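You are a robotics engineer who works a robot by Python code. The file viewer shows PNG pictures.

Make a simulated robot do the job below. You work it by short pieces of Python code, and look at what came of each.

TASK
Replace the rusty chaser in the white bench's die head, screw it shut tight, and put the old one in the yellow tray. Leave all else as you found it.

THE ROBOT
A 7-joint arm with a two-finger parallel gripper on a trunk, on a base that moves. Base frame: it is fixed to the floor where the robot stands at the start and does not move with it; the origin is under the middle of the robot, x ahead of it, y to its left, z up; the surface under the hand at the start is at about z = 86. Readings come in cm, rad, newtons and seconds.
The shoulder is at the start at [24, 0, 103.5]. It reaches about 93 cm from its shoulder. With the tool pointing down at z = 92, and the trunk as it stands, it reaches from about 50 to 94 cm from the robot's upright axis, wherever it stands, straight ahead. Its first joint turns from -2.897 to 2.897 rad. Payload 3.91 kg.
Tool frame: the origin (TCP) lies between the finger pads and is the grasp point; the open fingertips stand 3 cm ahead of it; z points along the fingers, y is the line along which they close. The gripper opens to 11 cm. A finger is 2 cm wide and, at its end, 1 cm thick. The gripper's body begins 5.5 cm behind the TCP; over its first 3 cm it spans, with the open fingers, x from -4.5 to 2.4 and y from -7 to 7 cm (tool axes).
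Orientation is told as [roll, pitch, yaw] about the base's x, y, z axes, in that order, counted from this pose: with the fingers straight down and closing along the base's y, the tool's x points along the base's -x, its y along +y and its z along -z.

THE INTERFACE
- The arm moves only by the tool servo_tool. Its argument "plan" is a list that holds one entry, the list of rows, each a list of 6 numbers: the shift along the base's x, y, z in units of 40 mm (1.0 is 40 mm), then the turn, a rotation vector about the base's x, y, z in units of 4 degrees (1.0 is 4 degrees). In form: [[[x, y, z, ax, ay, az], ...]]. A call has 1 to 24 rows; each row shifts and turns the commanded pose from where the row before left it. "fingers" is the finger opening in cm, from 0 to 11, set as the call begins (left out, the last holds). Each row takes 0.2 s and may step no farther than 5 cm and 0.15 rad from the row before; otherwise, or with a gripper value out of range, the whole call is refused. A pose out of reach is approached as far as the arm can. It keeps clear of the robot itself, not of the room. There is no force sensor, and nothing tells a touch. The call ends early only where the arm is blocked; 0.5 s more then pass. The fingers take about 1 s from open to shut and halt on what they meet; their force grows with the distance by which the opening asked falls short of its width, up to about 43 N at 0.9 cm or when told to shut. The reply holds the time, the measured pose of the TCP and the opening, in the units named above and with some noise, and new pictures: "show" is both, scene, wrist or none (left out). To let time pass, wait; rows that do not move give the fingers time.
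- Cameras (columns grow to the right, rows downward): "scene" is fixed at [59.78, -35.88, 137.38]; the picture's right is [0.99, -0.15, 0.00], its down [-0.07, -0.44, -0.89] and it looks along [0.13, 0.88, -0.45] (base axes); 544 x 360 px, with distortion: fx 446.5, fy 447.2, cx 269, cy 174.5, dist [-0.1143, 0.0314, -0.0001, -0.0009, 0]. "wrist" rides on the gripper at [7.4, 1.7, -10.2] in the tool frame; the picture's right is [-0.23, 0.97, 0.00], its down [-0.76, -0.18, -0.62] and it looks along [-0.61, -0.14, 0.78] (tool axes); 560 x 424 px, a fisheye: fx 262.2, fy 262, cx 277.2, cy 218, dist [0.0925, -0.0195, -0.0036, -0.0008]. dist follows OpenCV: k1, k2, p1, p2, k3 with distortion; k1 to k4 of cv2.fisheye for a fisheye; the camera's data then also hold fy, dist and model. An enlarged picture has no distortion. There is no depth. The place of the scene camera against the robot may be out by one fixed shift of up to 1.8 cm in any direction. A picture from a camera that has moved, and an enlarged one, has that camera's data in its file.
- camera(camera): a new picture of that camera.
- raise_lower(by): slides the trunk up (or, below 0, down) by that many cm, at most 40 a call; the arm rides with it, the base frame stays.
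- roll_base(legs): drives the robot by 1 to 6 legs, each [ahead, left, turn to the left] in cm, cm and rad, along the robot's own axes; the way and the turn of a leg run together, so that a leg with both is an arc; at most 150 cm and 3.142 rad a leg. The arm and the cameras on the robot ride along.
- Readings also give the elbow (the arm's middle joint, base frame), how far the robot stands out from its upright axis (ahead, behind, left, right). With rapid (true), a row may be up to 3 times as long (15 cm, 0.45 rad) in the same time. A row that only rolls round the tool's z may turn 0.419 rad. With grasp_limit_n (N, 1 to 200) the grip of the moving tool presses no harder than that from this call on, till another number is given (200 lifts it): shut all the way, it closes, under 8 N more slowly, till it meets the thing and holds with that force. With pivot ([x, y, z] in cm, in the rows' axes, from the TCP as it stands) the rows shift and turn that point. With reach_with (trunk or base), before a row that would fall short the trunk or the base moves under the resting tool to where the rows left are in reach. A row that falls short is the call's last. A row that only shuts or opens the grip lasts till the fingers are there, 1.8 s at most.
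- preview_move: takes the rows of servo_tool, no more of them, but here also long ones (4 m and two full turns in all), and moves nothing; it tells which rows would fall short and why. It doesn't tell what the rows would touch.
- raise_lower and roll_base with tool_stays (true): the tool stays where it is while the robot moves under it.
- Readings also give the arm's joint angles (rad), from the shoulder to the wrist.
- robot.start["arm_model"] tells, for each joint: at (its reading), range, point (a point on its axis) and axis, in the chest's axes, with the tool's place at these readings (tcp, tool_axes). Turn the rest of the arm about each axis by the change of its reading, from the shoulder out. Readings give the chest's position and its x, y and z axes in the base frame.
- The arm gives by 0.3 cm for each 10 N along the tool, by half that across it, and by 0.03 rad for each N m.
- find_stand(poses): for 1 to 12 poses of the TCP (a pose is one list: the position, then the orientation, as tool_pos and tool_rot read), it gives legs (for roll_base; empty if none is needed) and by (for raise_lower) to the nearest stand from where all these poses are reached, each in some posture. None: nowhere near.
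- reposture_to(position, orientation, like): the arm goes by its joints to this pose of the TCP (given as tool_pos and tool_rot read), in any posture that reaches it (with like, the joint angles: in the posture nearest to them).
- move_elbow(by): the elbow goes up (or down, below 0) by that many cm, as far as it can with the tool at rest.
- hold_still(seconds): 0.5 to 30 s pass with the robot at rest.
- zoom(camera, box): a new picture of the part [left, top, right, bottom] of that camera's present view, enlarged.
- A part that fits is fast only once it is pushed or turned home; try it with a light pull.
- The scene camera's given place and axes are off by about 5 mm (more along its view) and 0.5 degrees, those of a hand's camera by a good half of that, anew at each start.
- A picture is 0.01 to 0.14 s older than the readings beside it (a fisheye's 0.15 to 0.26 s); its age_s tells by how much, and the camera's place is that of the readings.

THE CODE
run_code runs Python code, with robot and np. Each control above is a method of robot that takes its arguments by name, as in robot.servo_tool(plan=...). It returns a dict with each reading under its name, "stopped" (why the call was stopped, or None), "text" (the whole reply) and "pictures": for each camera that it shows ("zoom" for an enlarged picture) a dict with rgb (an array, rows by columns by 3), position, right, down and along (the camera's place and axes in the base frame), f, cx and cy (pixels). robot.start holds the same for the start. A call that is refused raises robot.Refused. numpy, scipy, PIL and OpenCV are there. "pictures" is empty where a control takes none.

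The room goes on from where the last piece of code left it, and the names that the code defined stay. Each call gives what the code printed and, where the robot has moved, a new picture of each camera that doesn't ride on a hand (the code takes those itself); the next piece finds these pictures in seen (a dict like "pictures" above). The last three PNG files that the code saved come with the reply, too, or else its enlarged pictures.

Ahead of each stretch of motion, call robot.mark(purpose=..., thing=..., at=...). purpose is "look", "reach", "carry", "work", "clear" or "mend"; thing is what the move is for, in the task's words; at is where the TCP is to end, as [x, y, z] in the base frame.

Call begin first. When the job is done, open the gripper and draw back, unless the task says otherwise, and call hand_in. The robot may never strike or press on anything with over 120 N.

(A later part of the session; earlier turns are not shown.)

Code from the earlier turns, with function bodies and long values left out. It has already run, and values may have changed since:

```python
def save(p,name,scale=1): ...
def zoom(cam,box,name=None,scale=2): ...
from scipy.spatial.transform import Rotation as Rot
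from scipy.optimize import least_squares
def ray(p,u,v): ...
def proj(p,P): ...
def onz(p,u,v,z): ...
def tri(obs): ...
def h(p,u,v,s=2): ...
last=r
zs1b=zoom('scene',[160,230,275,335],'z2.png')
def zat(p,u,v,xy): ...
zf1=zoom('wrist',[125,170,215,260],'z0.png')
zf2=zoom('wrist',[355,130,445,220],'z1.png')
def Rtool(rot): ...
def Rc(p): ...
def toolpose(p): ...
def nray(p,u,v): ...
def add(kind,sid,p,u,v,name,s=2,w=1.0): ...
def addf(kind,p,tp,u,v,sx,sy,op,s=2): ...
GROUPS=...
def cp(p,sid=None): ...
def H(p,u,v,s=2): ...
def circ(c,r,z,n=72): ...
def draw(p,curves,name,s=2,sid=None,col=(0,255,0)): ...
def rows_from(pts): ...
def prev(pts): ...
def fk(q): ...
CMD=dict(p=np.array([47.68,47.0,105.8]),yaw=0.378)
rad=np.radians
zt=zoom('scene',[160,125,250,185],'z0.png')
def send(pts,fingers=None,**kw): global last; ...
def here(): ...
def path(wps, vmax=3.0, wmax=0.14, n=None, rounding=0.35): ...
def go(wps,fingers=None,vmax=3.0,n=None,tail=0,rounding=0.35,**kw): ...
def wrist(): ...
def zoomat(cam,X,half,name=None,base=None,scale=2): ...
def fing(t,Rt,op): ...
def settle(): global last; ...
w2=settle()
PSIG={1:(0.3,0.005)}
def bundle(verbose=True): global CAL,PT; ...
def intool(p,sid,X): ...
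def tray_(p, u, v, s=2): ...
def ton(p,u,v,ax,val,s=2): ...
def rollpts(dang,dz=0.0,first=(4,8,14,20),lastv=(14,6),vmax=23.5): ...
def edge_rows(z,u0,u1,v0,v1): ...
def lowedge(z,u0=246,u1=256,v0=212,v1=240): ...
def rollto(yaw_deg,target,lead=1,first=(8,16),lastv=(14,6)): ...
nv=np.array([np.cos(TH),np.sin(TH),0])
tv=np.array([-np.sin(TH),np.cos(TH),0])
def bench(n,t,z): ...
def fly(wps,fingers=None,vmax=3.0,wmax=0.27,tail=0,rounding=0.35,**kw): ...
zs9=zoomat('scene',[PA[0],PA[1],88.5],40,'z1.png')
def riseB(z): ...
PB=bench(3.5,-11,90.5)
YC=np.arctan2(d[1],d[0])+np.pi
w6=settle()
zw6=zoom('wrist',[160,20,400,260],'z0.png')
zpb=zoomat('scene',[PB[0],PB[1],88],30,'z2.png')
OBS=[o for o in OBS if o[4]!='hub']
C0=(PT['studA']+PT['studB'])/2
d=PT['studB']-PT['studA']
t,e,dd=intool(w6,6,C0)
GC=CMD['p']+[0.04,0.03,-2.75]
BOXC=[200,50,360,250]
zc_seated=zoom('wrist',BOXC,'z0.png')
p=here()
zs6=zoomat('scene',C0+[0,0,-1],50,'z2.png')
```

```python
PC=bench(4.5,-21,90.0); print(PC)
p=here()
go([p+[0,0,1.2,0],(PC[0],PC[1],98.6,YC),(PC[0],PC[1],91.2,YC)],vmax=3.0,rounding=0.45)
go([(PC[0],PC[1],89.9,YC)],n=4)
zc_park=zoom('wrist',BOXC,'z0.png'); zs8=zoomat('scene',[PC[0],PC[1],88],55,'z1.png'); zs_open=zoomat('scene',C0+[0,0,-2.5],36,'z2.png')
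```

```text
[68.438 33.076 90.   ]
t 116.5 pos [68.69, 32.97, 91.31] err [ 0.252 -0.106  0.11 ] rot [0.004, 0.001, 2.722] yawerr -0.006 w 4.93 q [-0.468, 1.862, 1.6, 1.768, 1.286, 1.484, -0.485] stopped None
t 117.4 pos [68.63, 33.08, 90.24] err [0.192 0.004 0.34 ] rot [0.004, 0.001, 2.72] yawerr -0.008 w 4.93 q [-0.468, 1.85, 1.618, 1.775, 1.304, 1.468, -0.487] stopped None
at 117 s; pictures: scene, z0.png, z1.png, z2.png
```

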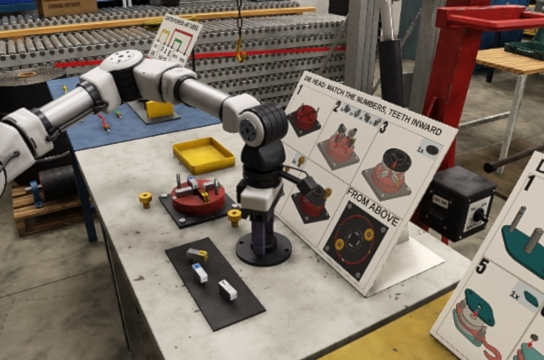

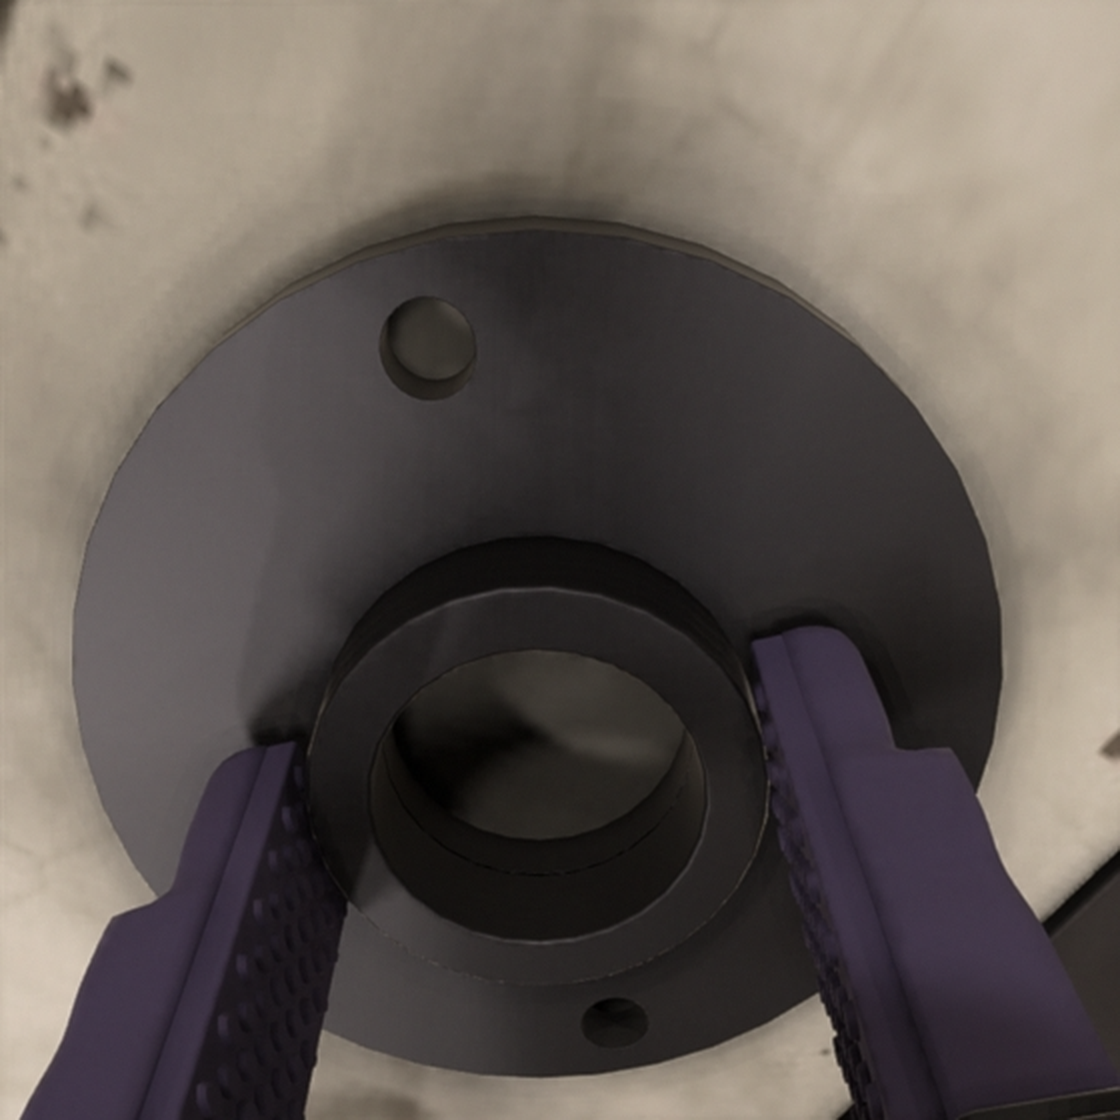

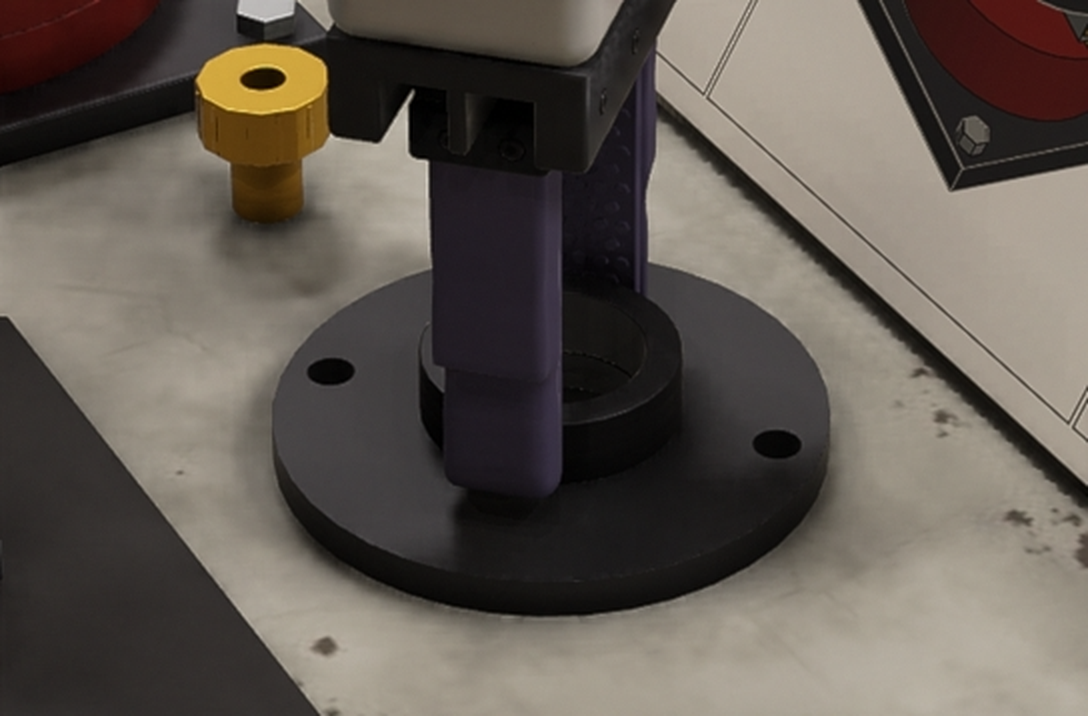

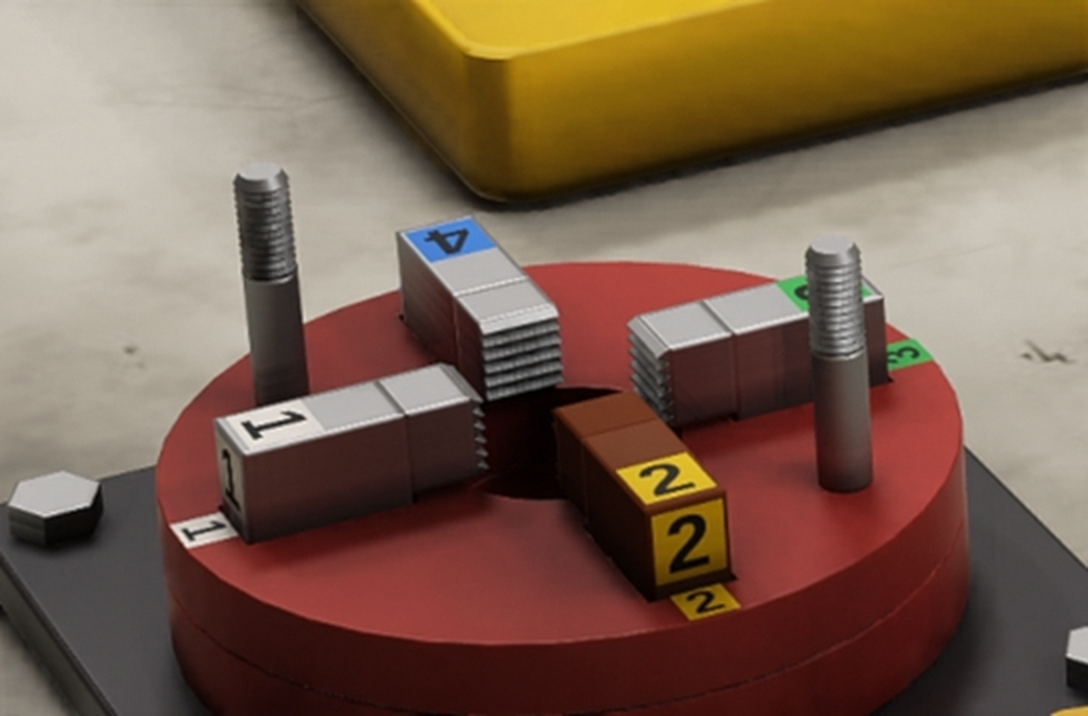

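```python
def tob(X): d=np.array(X)-C0; return np.array([d@nv,d@tv,X[2]])
d=PT['studB']-PT['studA']; TH=np.arctan2(d[1],d[0])+np.pi/4; print(np.degrees(TH)); nv=np.array([np.cos(TH),np.sin(TH),0]); tv=np.array([-np.sin(TH),np.cos(TH),0])
for nm,uv in dict(bl=(649,508),br=(724,489),ml=(587,438),mr=(658,420),fl=(553,411),fr=(633,392),c4bl=(397,233),c4br=(471,216),c4ml=(455,297),c4mr=(530,279),c1a=(213,419),c1b=(237,455),c1m=(379,381),c1m2=(408,415)).items():
    print(nm,tob(onz(*H(zs_open,*uv),91.1)))
for nm,uv in dict(s1=(648,601),s2=(737,578),l1=(671,596),l2=(722,583),l3=(742,608),l4=(690,621)).items(): print(nm,tob(onz(*H(zs_open,*uv),89.63)))
print('finger right, near face')
for uv in [(213,298),(282,278),(420,280),(605,483),(763,487),(940,655),(1119,815)]: print(uv,ton(zf2,*uv,0,1.0)-[0,5.5,0])
print('finger left')
for uv in [(727,247),(600,270),(400,562),(250,633),(130,800),(2,990)]: print(uv,ton(zf1,*uv,0,1.0)+[0,5.5,0])
print('spare 2'); 
for uv in [(463,172),(484,149),(382,155),(399,130),(342,148),(363,124)]: print(onz(*H(zs1b,*uv),88.98))
```

```text
21.25459640324633
bl [-0.571 -5.034 91.1  ]
br [ 0.538 -5.044 91.1  ]
ml [-0.564 -2.722 91.1  ]
mr [ 0.507 -2.72  91.1  ]
fl [-0.685 -1.736 91.1  ]
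fr [ 0.516 -1.763 91.1  ]
c4bl [-0.651  4.665 91.1  ]
c4br [ 0.512  4.654 91.1  ]
c4ml [-0.639  2.273 91.1  ]
c4mr [ 0.527  2.273 91.1  ]
c1a [-4.954  0.414 91.1  ]
c1b [-5.01 -0.77 91.1 ]
c1m [-2.516  0.34  91.1  ]
c1m2 [-2.514 -0.834 91.1  ]
s1 [-0.672 -4.994 89.63 ]
s2 [ 0.654 -5.009 89.63 ]
l1 [-0.341 -5.023 89.63 ]
l2 [ 0.417 -5.036 89.63 ]
l3 [ 0.388 -5.818 89.63 ]
l4 [-0.377 -5.796 89.63 ]
finger right, near face
(213, 298) [1.    0.092 2.889]
(282, 278) [1.    0.457 2.945]
(420, 280) [1.    1.02  2.588]
(605, 483) [1.    0.991 0.305]
(763, 487) [1.    1.512 0.018]
(940, 655) [ 1.     1.512 -1.409]
(1119, 815) [ 1.     1.541 -2.529]
finger left
(727, 247) [ 1.    -0.058  2.885]
(600, 270) [ 1.    -0.823  2.941]
(400, 562) [ 1.    -0.906  0.38 ]
(250, 633) [ 1.    -1.521  0.028]
(130, 800) [ 1.    -1.548 -1.105]
(2, 990) [ 1.    -1.53  -2.228]
spare 2
[57.695 28.736 88.98 ]
[58.258 29.658 88.98 ]
[55.604 29.783 88.98 ]
[56.043 30.83  88.98 ]
[54.56  30.244 88.98 ]
[55.093 31.241 88.98 ]
at 117 s; pictures: none, as the robot has not moved
```

```python
PC_cmd=here().copy(); PC_read=(last['tool_pos'],last['tool_rot'])
robot.mark(purpose='clear',thing='die head cover',at=[float(PC[0]),float(PC[1]),93.2])
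p=here(); send([p,p+[0,0,0.6,0],p+[0,0,1.8,0],p+[0,0,3.3,0]],fingers=6.4)
YS=TH+np.pi/2; GS=bench(-0.05,-3.8,92.9); print(GS)
robot.mark(purpose='reach',thing='rusty chaser 2',at=[float(v) for v in GS])
go([(PC[0]-2,PC[1]+2.5,98.0,YC-0.2),(GS[0],GS[1],97.0,YS)],fingers=2.0,vmax=2.8,rounding=0.45)
w8=settle(); zw8=zoom('wrist',[215,100,355,240],'z0.png'); zw8b=zoom('wrist',[160,20,400,260],'z1.png'); zs8=zoomat('scene',C0+[0,0,-1.5],36,'z2.png')
for n in ('studA','studB','boltNL','boltNR','boltFR','boltFL'): print(n,(proj(cp(zw8b),PT[n])[0]+.5)*2-.5)
```

```text
t 119.1 pos [68.43, 32.96, 93.3] err [-0.008 -0.116  0.1  ] rot [0.004, 0.001, 2.72] yawerr -0.008 w 6.44 q [-0.473, 1.887, 1.573, 1.758, 1.257, 1.508, -0.476] stopped None
[58.051 47.515 92.9  ]
t 121.6 pos [57.96, 47.23, 97.07] err [-0.091 -0.285  0.07 ] rot [0.004, -0.004, 1.942] yawerr 0.000 w 2.04 q [-0.963, 1.81, 1.335, 2.035, 1.248, 1.67, 0.463] stopped None
rest: pos [57.98, 47.2, 97.07] err [-0.071 -0.315  0.07 ] rot [0.003, -0.004, 1.942] w 2.04
studA [ 779.554 1052.502]
studB [373.965 858.215]
boltNL [854.273 947.05 ]
boltNR [825.828 465.159]
boltFR [236.75  610.826]
boltFL [ 419.245 1025.305]
at 122 s; pictures: scene, z0.png, z1.png, z2.png
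```

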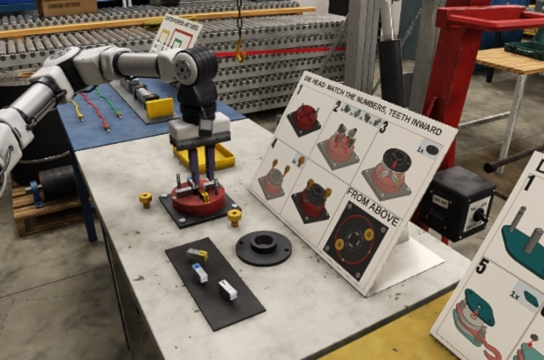

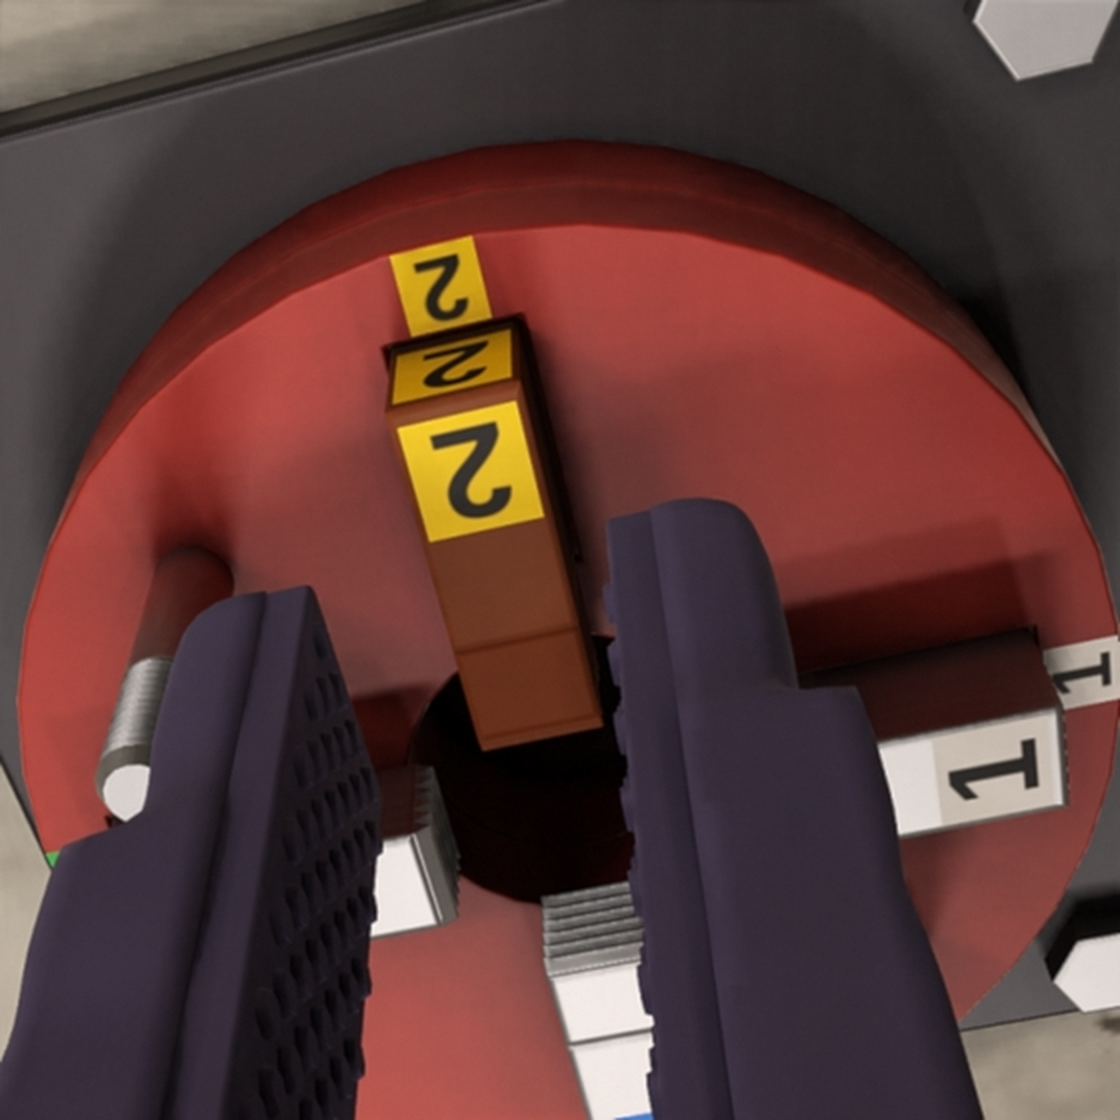

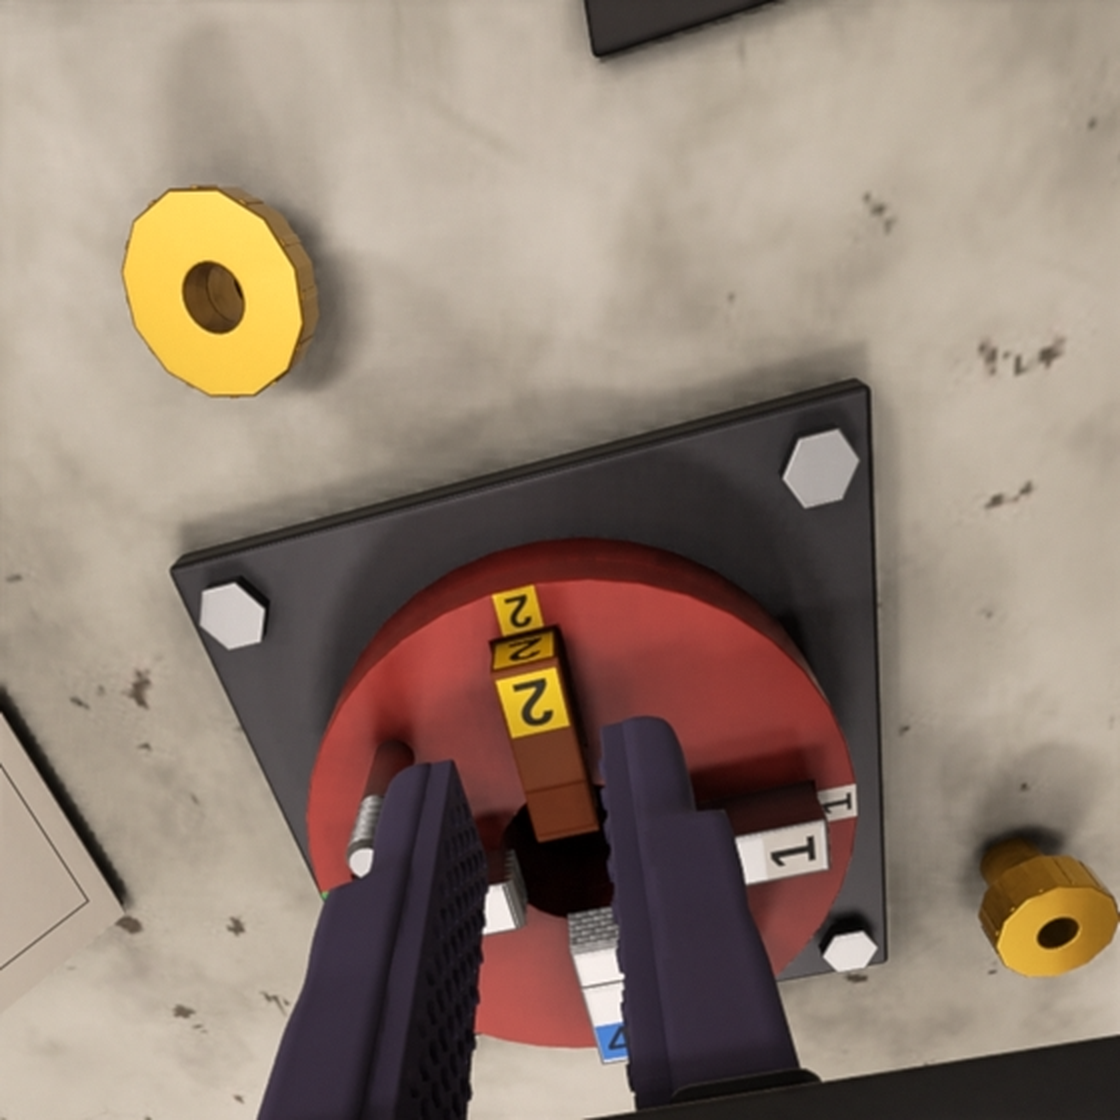

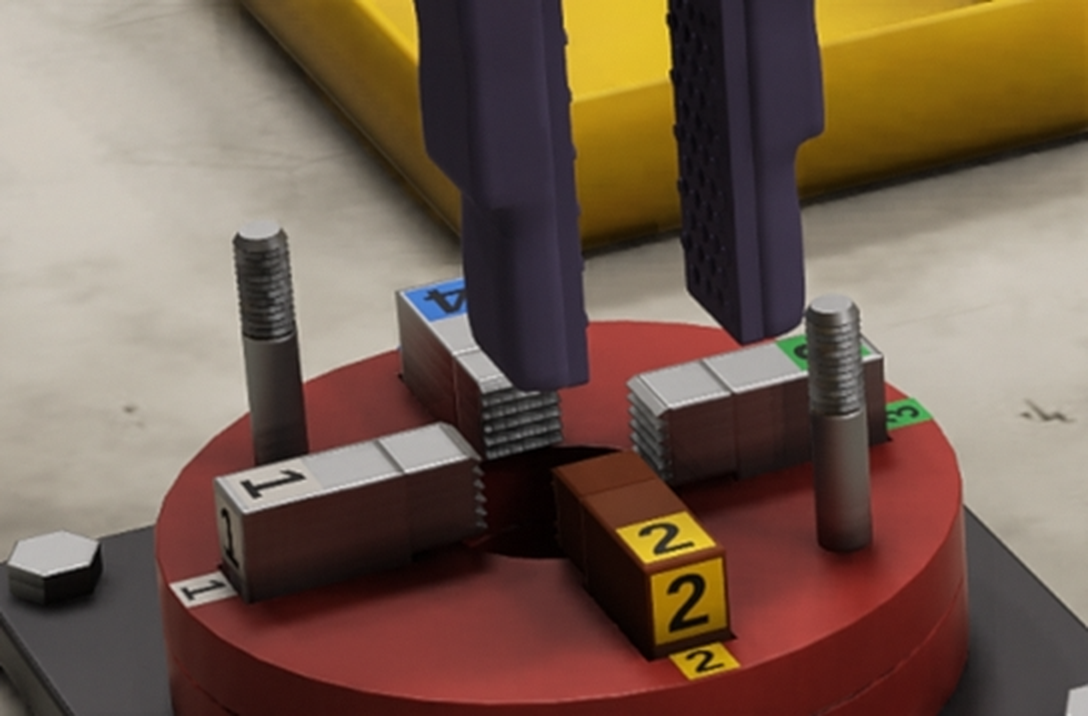

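```python
for n,uv in dict(boltFR=(233,615),boltNR=(821,468),plNR=(869,387),plFR=(171,571),parkA=(1058,932),parkB=(213,297),m4=(596,56)).items(): add('w',8,zw8b,*uv,n)
for n,uv,uvs in [('L2op',(390,256),(741,668)),('L2on',(472,236),(690,681)),('R2bp',(397,429),(714,546)),('R2bn',(514,401),(644,566)),('R2fp',(429,542),(683,511)),('R2fn',(545,516),(616,529))]:
    add('w',8,zw8,*uv,n); add('s',0,zs8,*uvs,n)
add('w',7,zc_seated,794,211,'L2op'); add('w',7,zc_seated,852,255,'L2on'); add('w',7,zc_seated,422,396,'studB'); add('w',7,zc_seated,626,1105,'studA')
add('w',6,zw6,702,360,'L2op'); add('w',6,zw6,742,389,'L2on')
add('w',8,zw8,126,792,'studB',w=0.4)
GROUPS+= [['R2bp','R2bn','R2fp','R2fn'],['L2op','L2on','lab1'],['parkA','parkB']]; PSIG[7]=PSIG[8]=(0.1,0.002)
bundle(['studA','studB','T_s1','c2a','c2b','parkA','parkB','L2op','L2on','R2bp','R2bn','R2fp','R2fn'])
C0=(PT['studA']+PT['studB'])/2; d=PT['studB']-PT['studA']; TH=np.arctan2(d[1],d[0])+np.pi/4; print(np.degrees(TH)); nv=np.array([np.cos(TH),np.sin(TH),0]); tv=np.array([-np.sin(TH),np.cos(TH),0])
for n in ['L2op','L2on','R2bp','R2bn','R2fp','R2fn']: print(n,tob(PT[n]))
t,e,dd=intool(w8,8,C0); print('tool',t,tob(t),np.degrees(e))
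zt_=PT['R2bp'][2]; q8=cp(zw8,8)
for nm,uv in dict(bp=(386,410),bn=(519,380),mp=(455,652),mn=(579,627),fp=(482,750),fn=(602,725)).items(): print(nm,tob(onz(*h(q8,*uv),zt_)))
for nm,uv in dict(sp=(382,346),sn=(523,313),sn2=(581,558)).items(): print(nm,tob(onz(*h(q8,*uv),PT['L2op'][2])))
```

```text
cost 38.4617906034455 scene [-0.297  0.859  1.494  0.    -0.002 -0.002] 
wrist [ 0.089 -0.044  0.178  0.006 -0.005  0.002] in tool [-0.094  0.069  0.167] 
g [-0.032  0.113 -0.027 -0.004]
0 [-0.01  0.03 -0.04] [-0.1  0.9  0.1]
1 [ 0.24 -0.06  0.04] [ 3.8  1.8 -3.9]
2 [-0.04  0.07 -0.05] [-0.4 -0.   0.1]
3 [ 0.03  0.07 -0.02] [-0.5 -0.2 -0.4]
5 [0.15 0.06 0.07] [0.6 0.2 0.5]
6 [ 0.01 -0.08  0.07] [0.6 0.  0.5]
7 [0.03 0.06 0.01] [-1.1  0.2  0.5]
8 [ 0.08 -0.08  0.01] [ 0.4 -0.5 -0.9]
[('w', 1, 'boltFR', 2.3), ('w', 8, 'studB', 2.3)]
L2on [58.478 45.574 89.61 ] [0.042 0.044 0.103]
L2op [59.208 45.861 89.598] [0.042 0.044 0.103]
R2bn [57.998 46.473 90.988] [0.044 0.052 0.108]
R2bp [58.97  46.861 90.991] [0.044 0.053 0.108]
R2fn [57.58  47.498 90.994] [0.044 0.054 0.108]
R2fp [58.571 47.891 90.994] [0.044 0.055 0.108]
T_s1 [63.862 27.604 85.997] [0.063 0.063 0.106]
c2a [57.727 28.741 88.987] [0.055 0.059 0.103]
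c2b [58.24  29.748 88.971] [0.054 0.059 0.103]
parkA [45.27  52.055 89.107] [0.06  0.059 0.108]
parkB [63.957 42.031 89.105] [0.051 0.05  0.108]
studA [52.706 52.87  93.398] [0.044 0.049 0.1  ]
studB [60.812 49.303 93.419] [0.044 0.046 0.102]
21.253904143679893
L2op [ 0.388 -5.758 89.598]
L2on [-0.397 -5.761 89.61 ]
R2bp [ 0.528 -4.74  90.991]
R2bn [-0.518 -4.749 90.988]
R2fp [ 0.53  -3.635 90.994]
R2fn [-0.536 -3.642 90.994]
tool [58.112 47.277 97.113] [-0.121 -4.04  97.113] [  0.026  -0.066 111.159]
bp [ 0.579 -4.928 90.991]
bn [-0.598 -4.921 90.991]
mp [ 0.585 -2.487 90.991]
mn [-0.601 -2.473 90.991]
fp [ 0.597 -1.374 90.991]
fn [-0.595 -1.38  90.991]
sp [ 0.667 -4.978 89.598]
sn [-0.661 -4.974 89.598]
sn2 [-0.665 -2.456 89.598]
at 122 s; pictures: none, as the robot has not moved
```

```python
def locate(p,feats,prior=None,verbose=True):
    # refine the tool pose of picture(s) from known points; feats: (pic,u,v,name or xyz)
    def f(e):
        R=Rc(p); pos=p['position']+R@e[:3]; R=R@Rot.from_rotvec(e[3:]).as_matrix(); cw=CAL['cw']
        pos2=pos+R@cw[:3]; R2=R@Rot.from_rotvec(cw[3:]).as_matrix(); out=[]
        for q,u,v,n in feats:
            X=PT[n] if isinstance(n,str) else np.array(n); c=R2.T@(X-pos2); out+=list((c/np.linalg.norm(c)-nray(*h(q,u,v)))/0.001)
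        return np.array(out+list(e[:3]/0.15)+list(e[3:]/0.002))
    s=least_squares(f,np.zeros(6)); return s.x, np.abs(s.fun[:-6]).max()
def setloc(sid,p,feats):
    e,m=locate(p,feats); CAL['ps'][sid]=e; t,eu,_=intool(p,sid,C0); print('loc',np.round(e[:3],2),'maxres %.1f'%m,'tool',t,'bench',tob(t),'deg',np.degrees(eu)); return t,eu
tgt=bench(-0.06,-3.8,94.2); P8=CMD['p']+(tgt-t)
go([(*P8,YS)],n=4)
w9=settle(); zw9=zoom('wrist',[215,100,355,240],'z0.png'); zs9b=zoomat('scene',C0+[0,0,-1.5],36,'z2.png')
for n in ('L2op','L2on','R2bp','R2bn','R2fp','R2fn'): print(n,(proj(cp(zw9),PT[n])[0]+.5)*2-.5)
```

```text
t 123.1 pos [57.97, 47.71, 94.1] err [-0.051 -0.051  0.013] rot [0.004, -0.005, 1.942] yawerr 0.000 w 2.04 q [-0.972, 1.772, 1.379, 2.058, 1.302, 1.646, 0.466] stopped None
rest: pos [57.97, 47.7, 94.1] err [-0.051 -0.061  0.013] rot [0.003, -0.004, 1.942] w 2.04
L2op [366.396 324.826]
L2on [466.13  301.125]
R2bp [376.047 530.45 ]
R2bn [513.687 498.364]
R2fp [414.471 658.216]
R2fn [549.012 628.875]
at 124 s; pictures: scene, z0.png, z2.png
```

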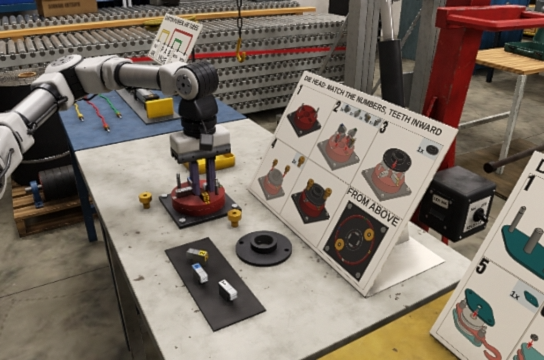

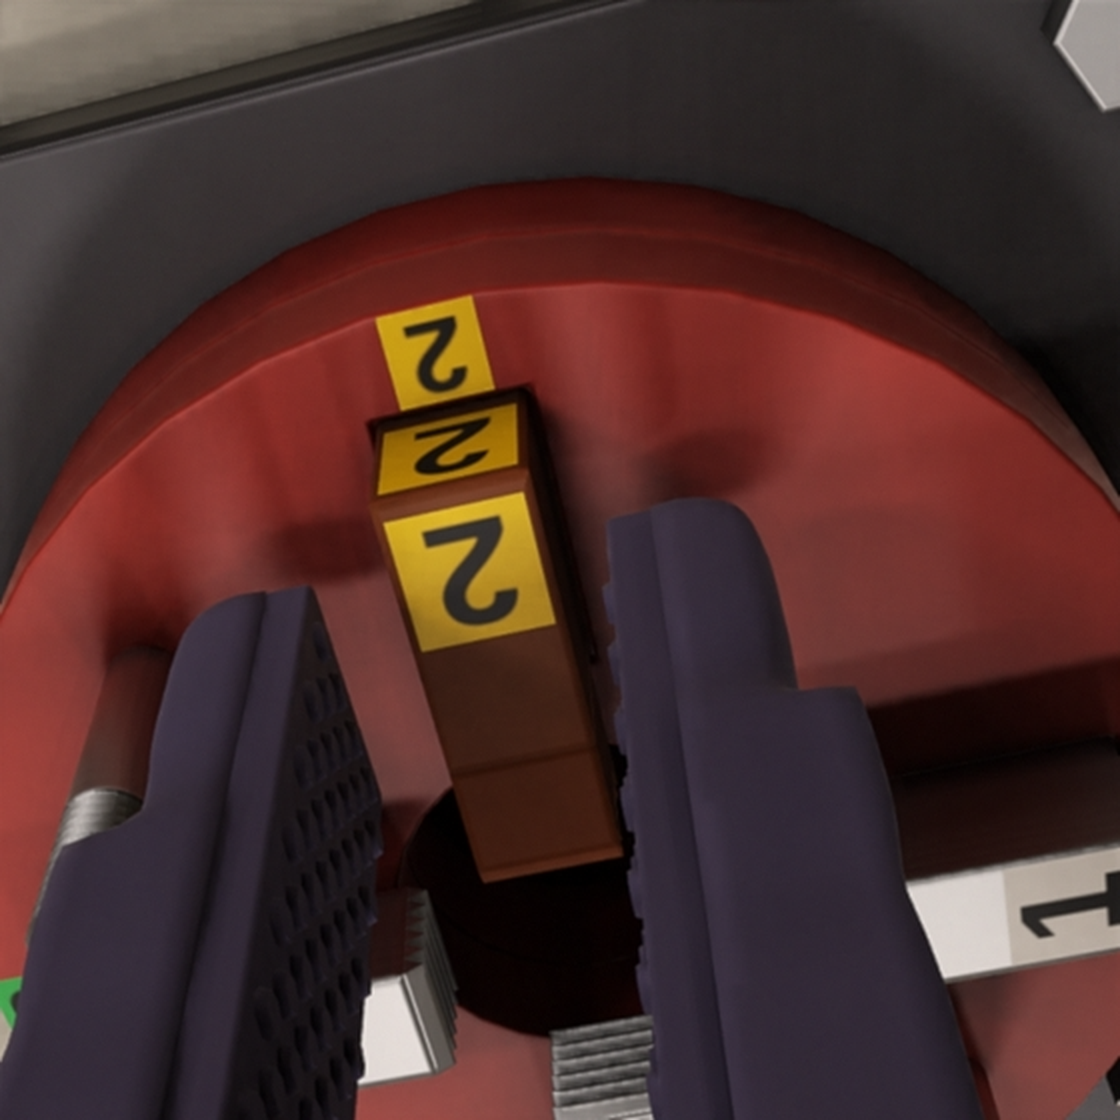

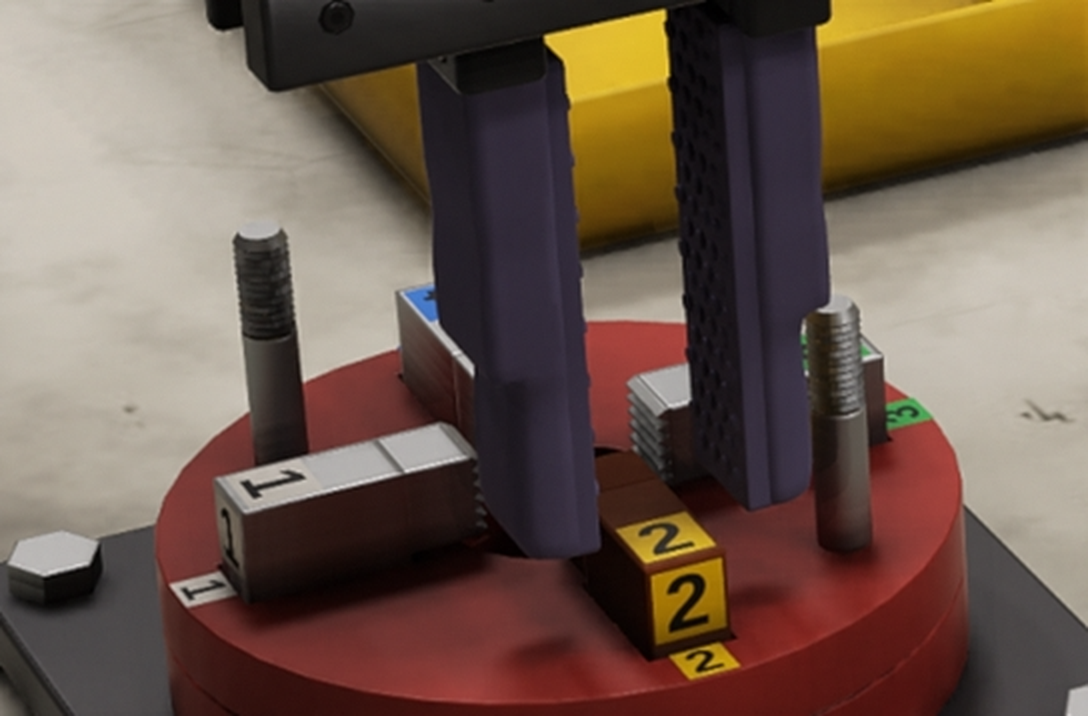

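```python
t,eu=setloc(9,w9,[(zw9,376,319,'L2op'),(zw9,472,295,'L2on'),(zw9,384,523,'R2bp'),(zw9,524,492,'R2bn'),(zw9,421,652,'R2fp'),(zw9,556,623,'R2fn')])
```

```text
loc [-0.06  0.05 -0.01] maxres 1.1 tool [58.078 47.762 94.277] bench [ 0.024 -3.577 94.277] deg [  0.051  -0.077 111.177]
at 124 s; pictures: none, as the robot has not moved
```

```python
P9=CMD['p']+(bench(-0.08,-3.72,92.95)-t)
go([(*P9,YS)],n=3)
send([here()]*2,fingers=0)
w10=wrist(); BOXS=[215,100,355,240]; zw10=zoom('wrist',BOXS,'z0.png'); S_cmd=here().copy(); S_read=(last['tool_pos'],last['tool_rot'])
robot.mark(purpose='carry',thing='rusty chaser 2',at=[58.0,76.0,90.5])
p=here(); send([p+[0,0,z,0] for z in (0.3,0.9,1.6,2.2,2.5)])
zw11=zoom('wrist',BOXS,'z1.png'); zs11=zoomat('scene',C0+[0,0,-1.5],36,'z2.png')
```

```text
t 124.5 pos [58.07, 47.54, 92.78] err [ 0.094 -0.05   0.02 ] rot [0.003, -0.004, 1.942] yawerr 0.000 w 2.04 q [-0.969, 1.758, 1.405, 2.07, 1.326, 1.627, 0.456] stopped None
t 125.5 pos [58.07, 47.54, 92.8] err [ 0.094 -0.05   0.04 ] rot [0.003, -0.004, 1.942] yawerr 0.000 w 1.08 q [-0.969, 1.758, 1.405, 2.072, 1.326, 1.627, 0.454] stopped None
t 126.9 pos [57.99, 47.52, 95.38] err [ 0.014 -0.07   0.12 ] rot [0.003, -0.004, 1.942] yawerr 0.000 w 1.08 q [-0.969, 1.785, 1.358, 2.051, 1.281, 1.658, 0.463] stopped None
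at 127 s; pictures: scene, z0.png, z1.png, z2.png
```

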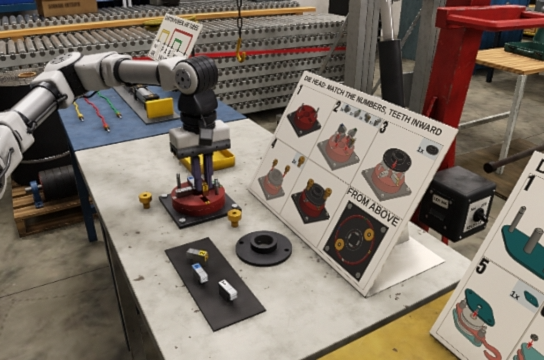

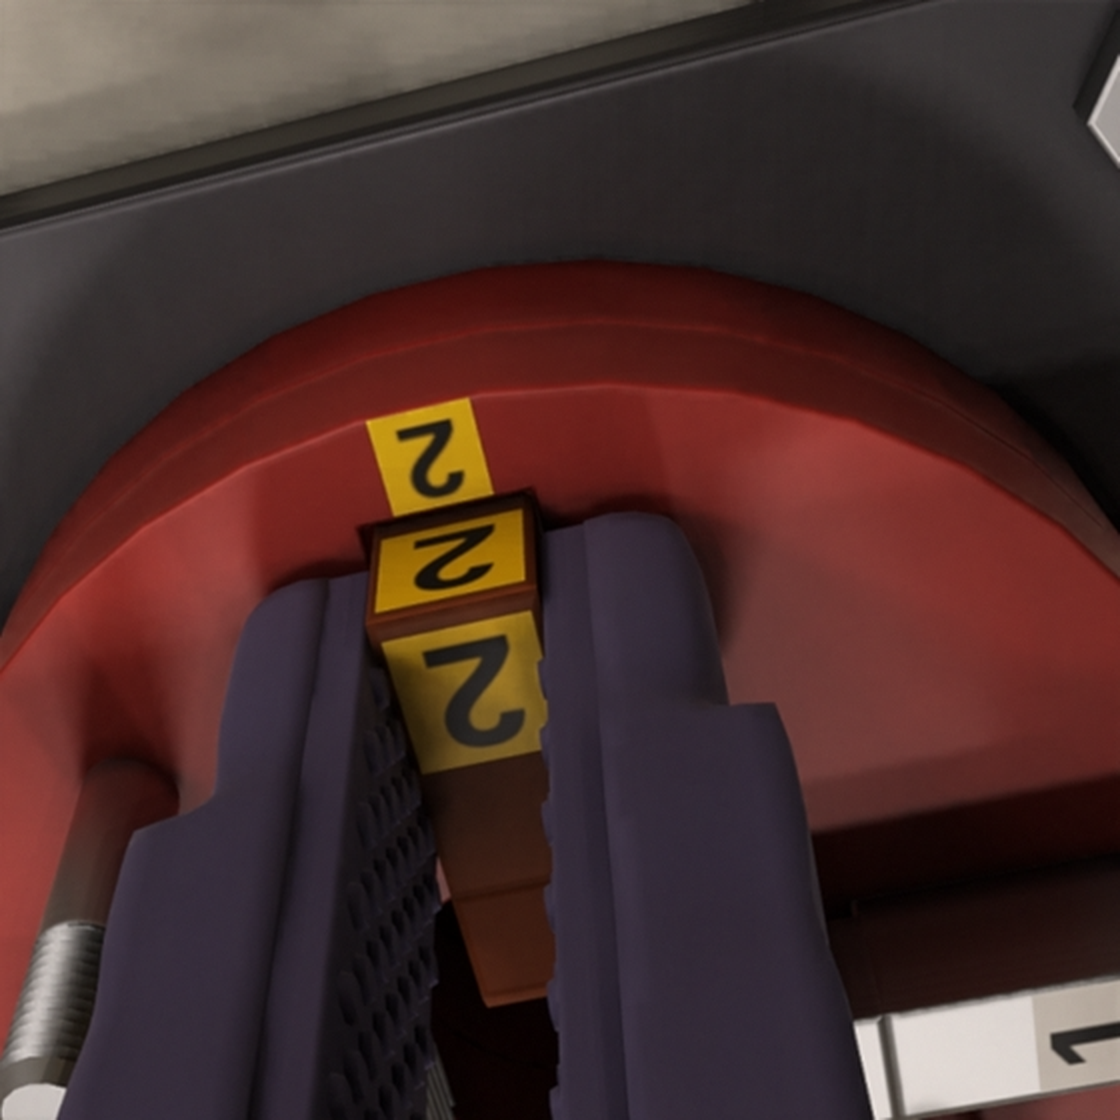

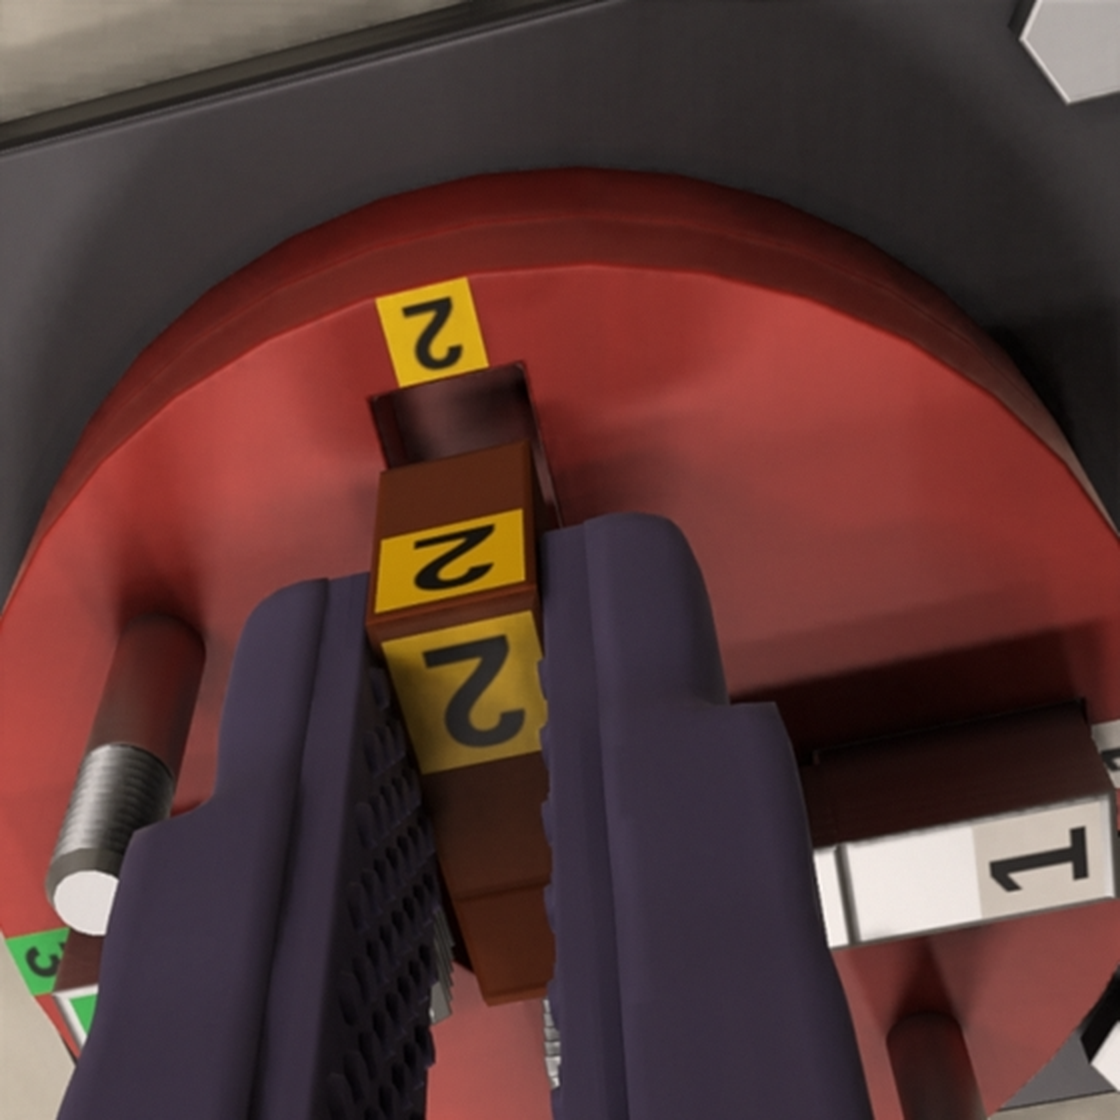

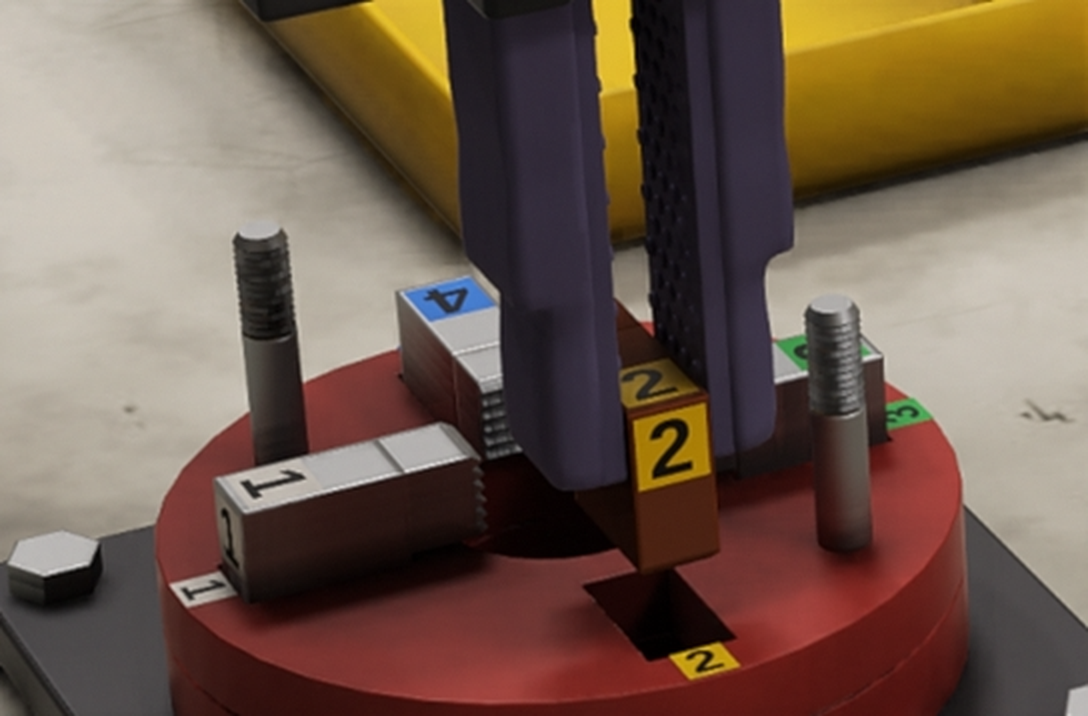

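```python
b=onz(*H(zt,903,480),86.0); top=zat(*H(zt,902,368),b); print(b,top)
cs_=[onz(*H(zt,*uv),top[2]) for uv in [(160,243),(618,146),(903,368),(400,488)]]
for c in cs_: print(c,tob(c))
print([onz(*H(w2,*uv),top[2]) for uv in [(862,245),(940,404),(1078,80)]])
TC=np.mean(cs_,0); print(TC,tob(TC))
PT_=TC-1.5*tv-0.5*nv
prev([here()+[0,0,3.6,0],(PT_[0],PT_[1],99,YS),(PT_[0],PT_[1],90.6,YS),(PT_[0],PT_[1],99,YS),(56.7,29.7,99,rad(153)),(56.7,29.7,90.9,rad(153))])
# rusty chaser in the tool frame (reference for the new one)
t,eu=setloc(10,w10,[(zw10,366,421,'L2op'),(zw10,470,398,'L2on'),(zw10,382,643,'R2bp'),(zw10,532,611,'R2bn'),(zw10,421,774,'R2fp')])
```

```text
[66.181 70.932 86.   ] [66.249 70.928 88.699]
[49.915 80.403 88.699] [ 4.248 29.803 88.699]
[60.512 84.943 88.699] [15.771 30.193 88.699]
[66.271 70.925 88.699] [16.056 15.041 88.699]
[55.457 66.325 88.699] [ 4.31  14.674 88.699]
[array([55.817, 65.608, 88.699]), array([66.27 , 70.004, 88.699]), array([50.408, 78.704, 88.699])]
[58.039 75.649 88.699] [10.096 22.428 88.699]
every row is in reach
loc [-0.01  0.06 -0.01] maxres 2.7 tool [58.136 47.524 92.919] bench [-0.008 -3.819 92.919] deg [  0.131  -0.219 111.184]
at 127 s; pictures: scene
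```

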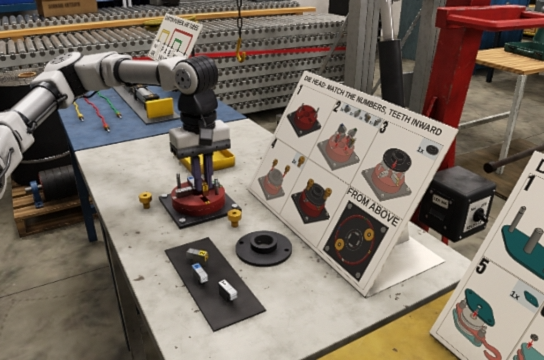

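```python
PTR=TC-1.2*tv-0.5*nv
robot.mark(purpose='carry',thing='rusty chaser 2 to the yellow tray',at=[float(PTR[0]),float(PTR[1]),90.7])
p=here()
go([(p[0],p[1],100.3,YS),(PTR[0],PTR[1],99,YS),(PTR[0],PTR[1],91.8,YS)],vmax=3.3,rounding=0.4)
go([(PTR[0],PTR[1],90.6,YS)],n=4)
zw11=zoom('wrist',[180,60,400,260],'z1.png'); zs11=zoomat('scene',[PTR[0],PTR[1],88],45,'z2.png'); zs_slot=zoomat('scene',C0+[0,0,-2.5],36,'z0.png')
```

```text
t 130.1 pos [57.85, 74.24, 91.66] err [-0.158 -0.109 -0.14 ] rot [0.003, -0.004, 1.942] yawerr 0.000 w 1.08 q [-1.183, 1.702, 1.48, 1.564, 1.442, 1.665, 1.187] stopped None
t 131.1 pos [57.9, 74.41, 90.76] err [-0.108  0.061  0.16 ] rot [0.003, -0.005, 1.942] yawerr 0.000 w 1.08 q [-1.183, 1.689, 1.491, 1.569, 1.454, 1.653, 1.185] stopped None
at 131 s; pictures: scene, z1.png, z2.png, z0.png
```

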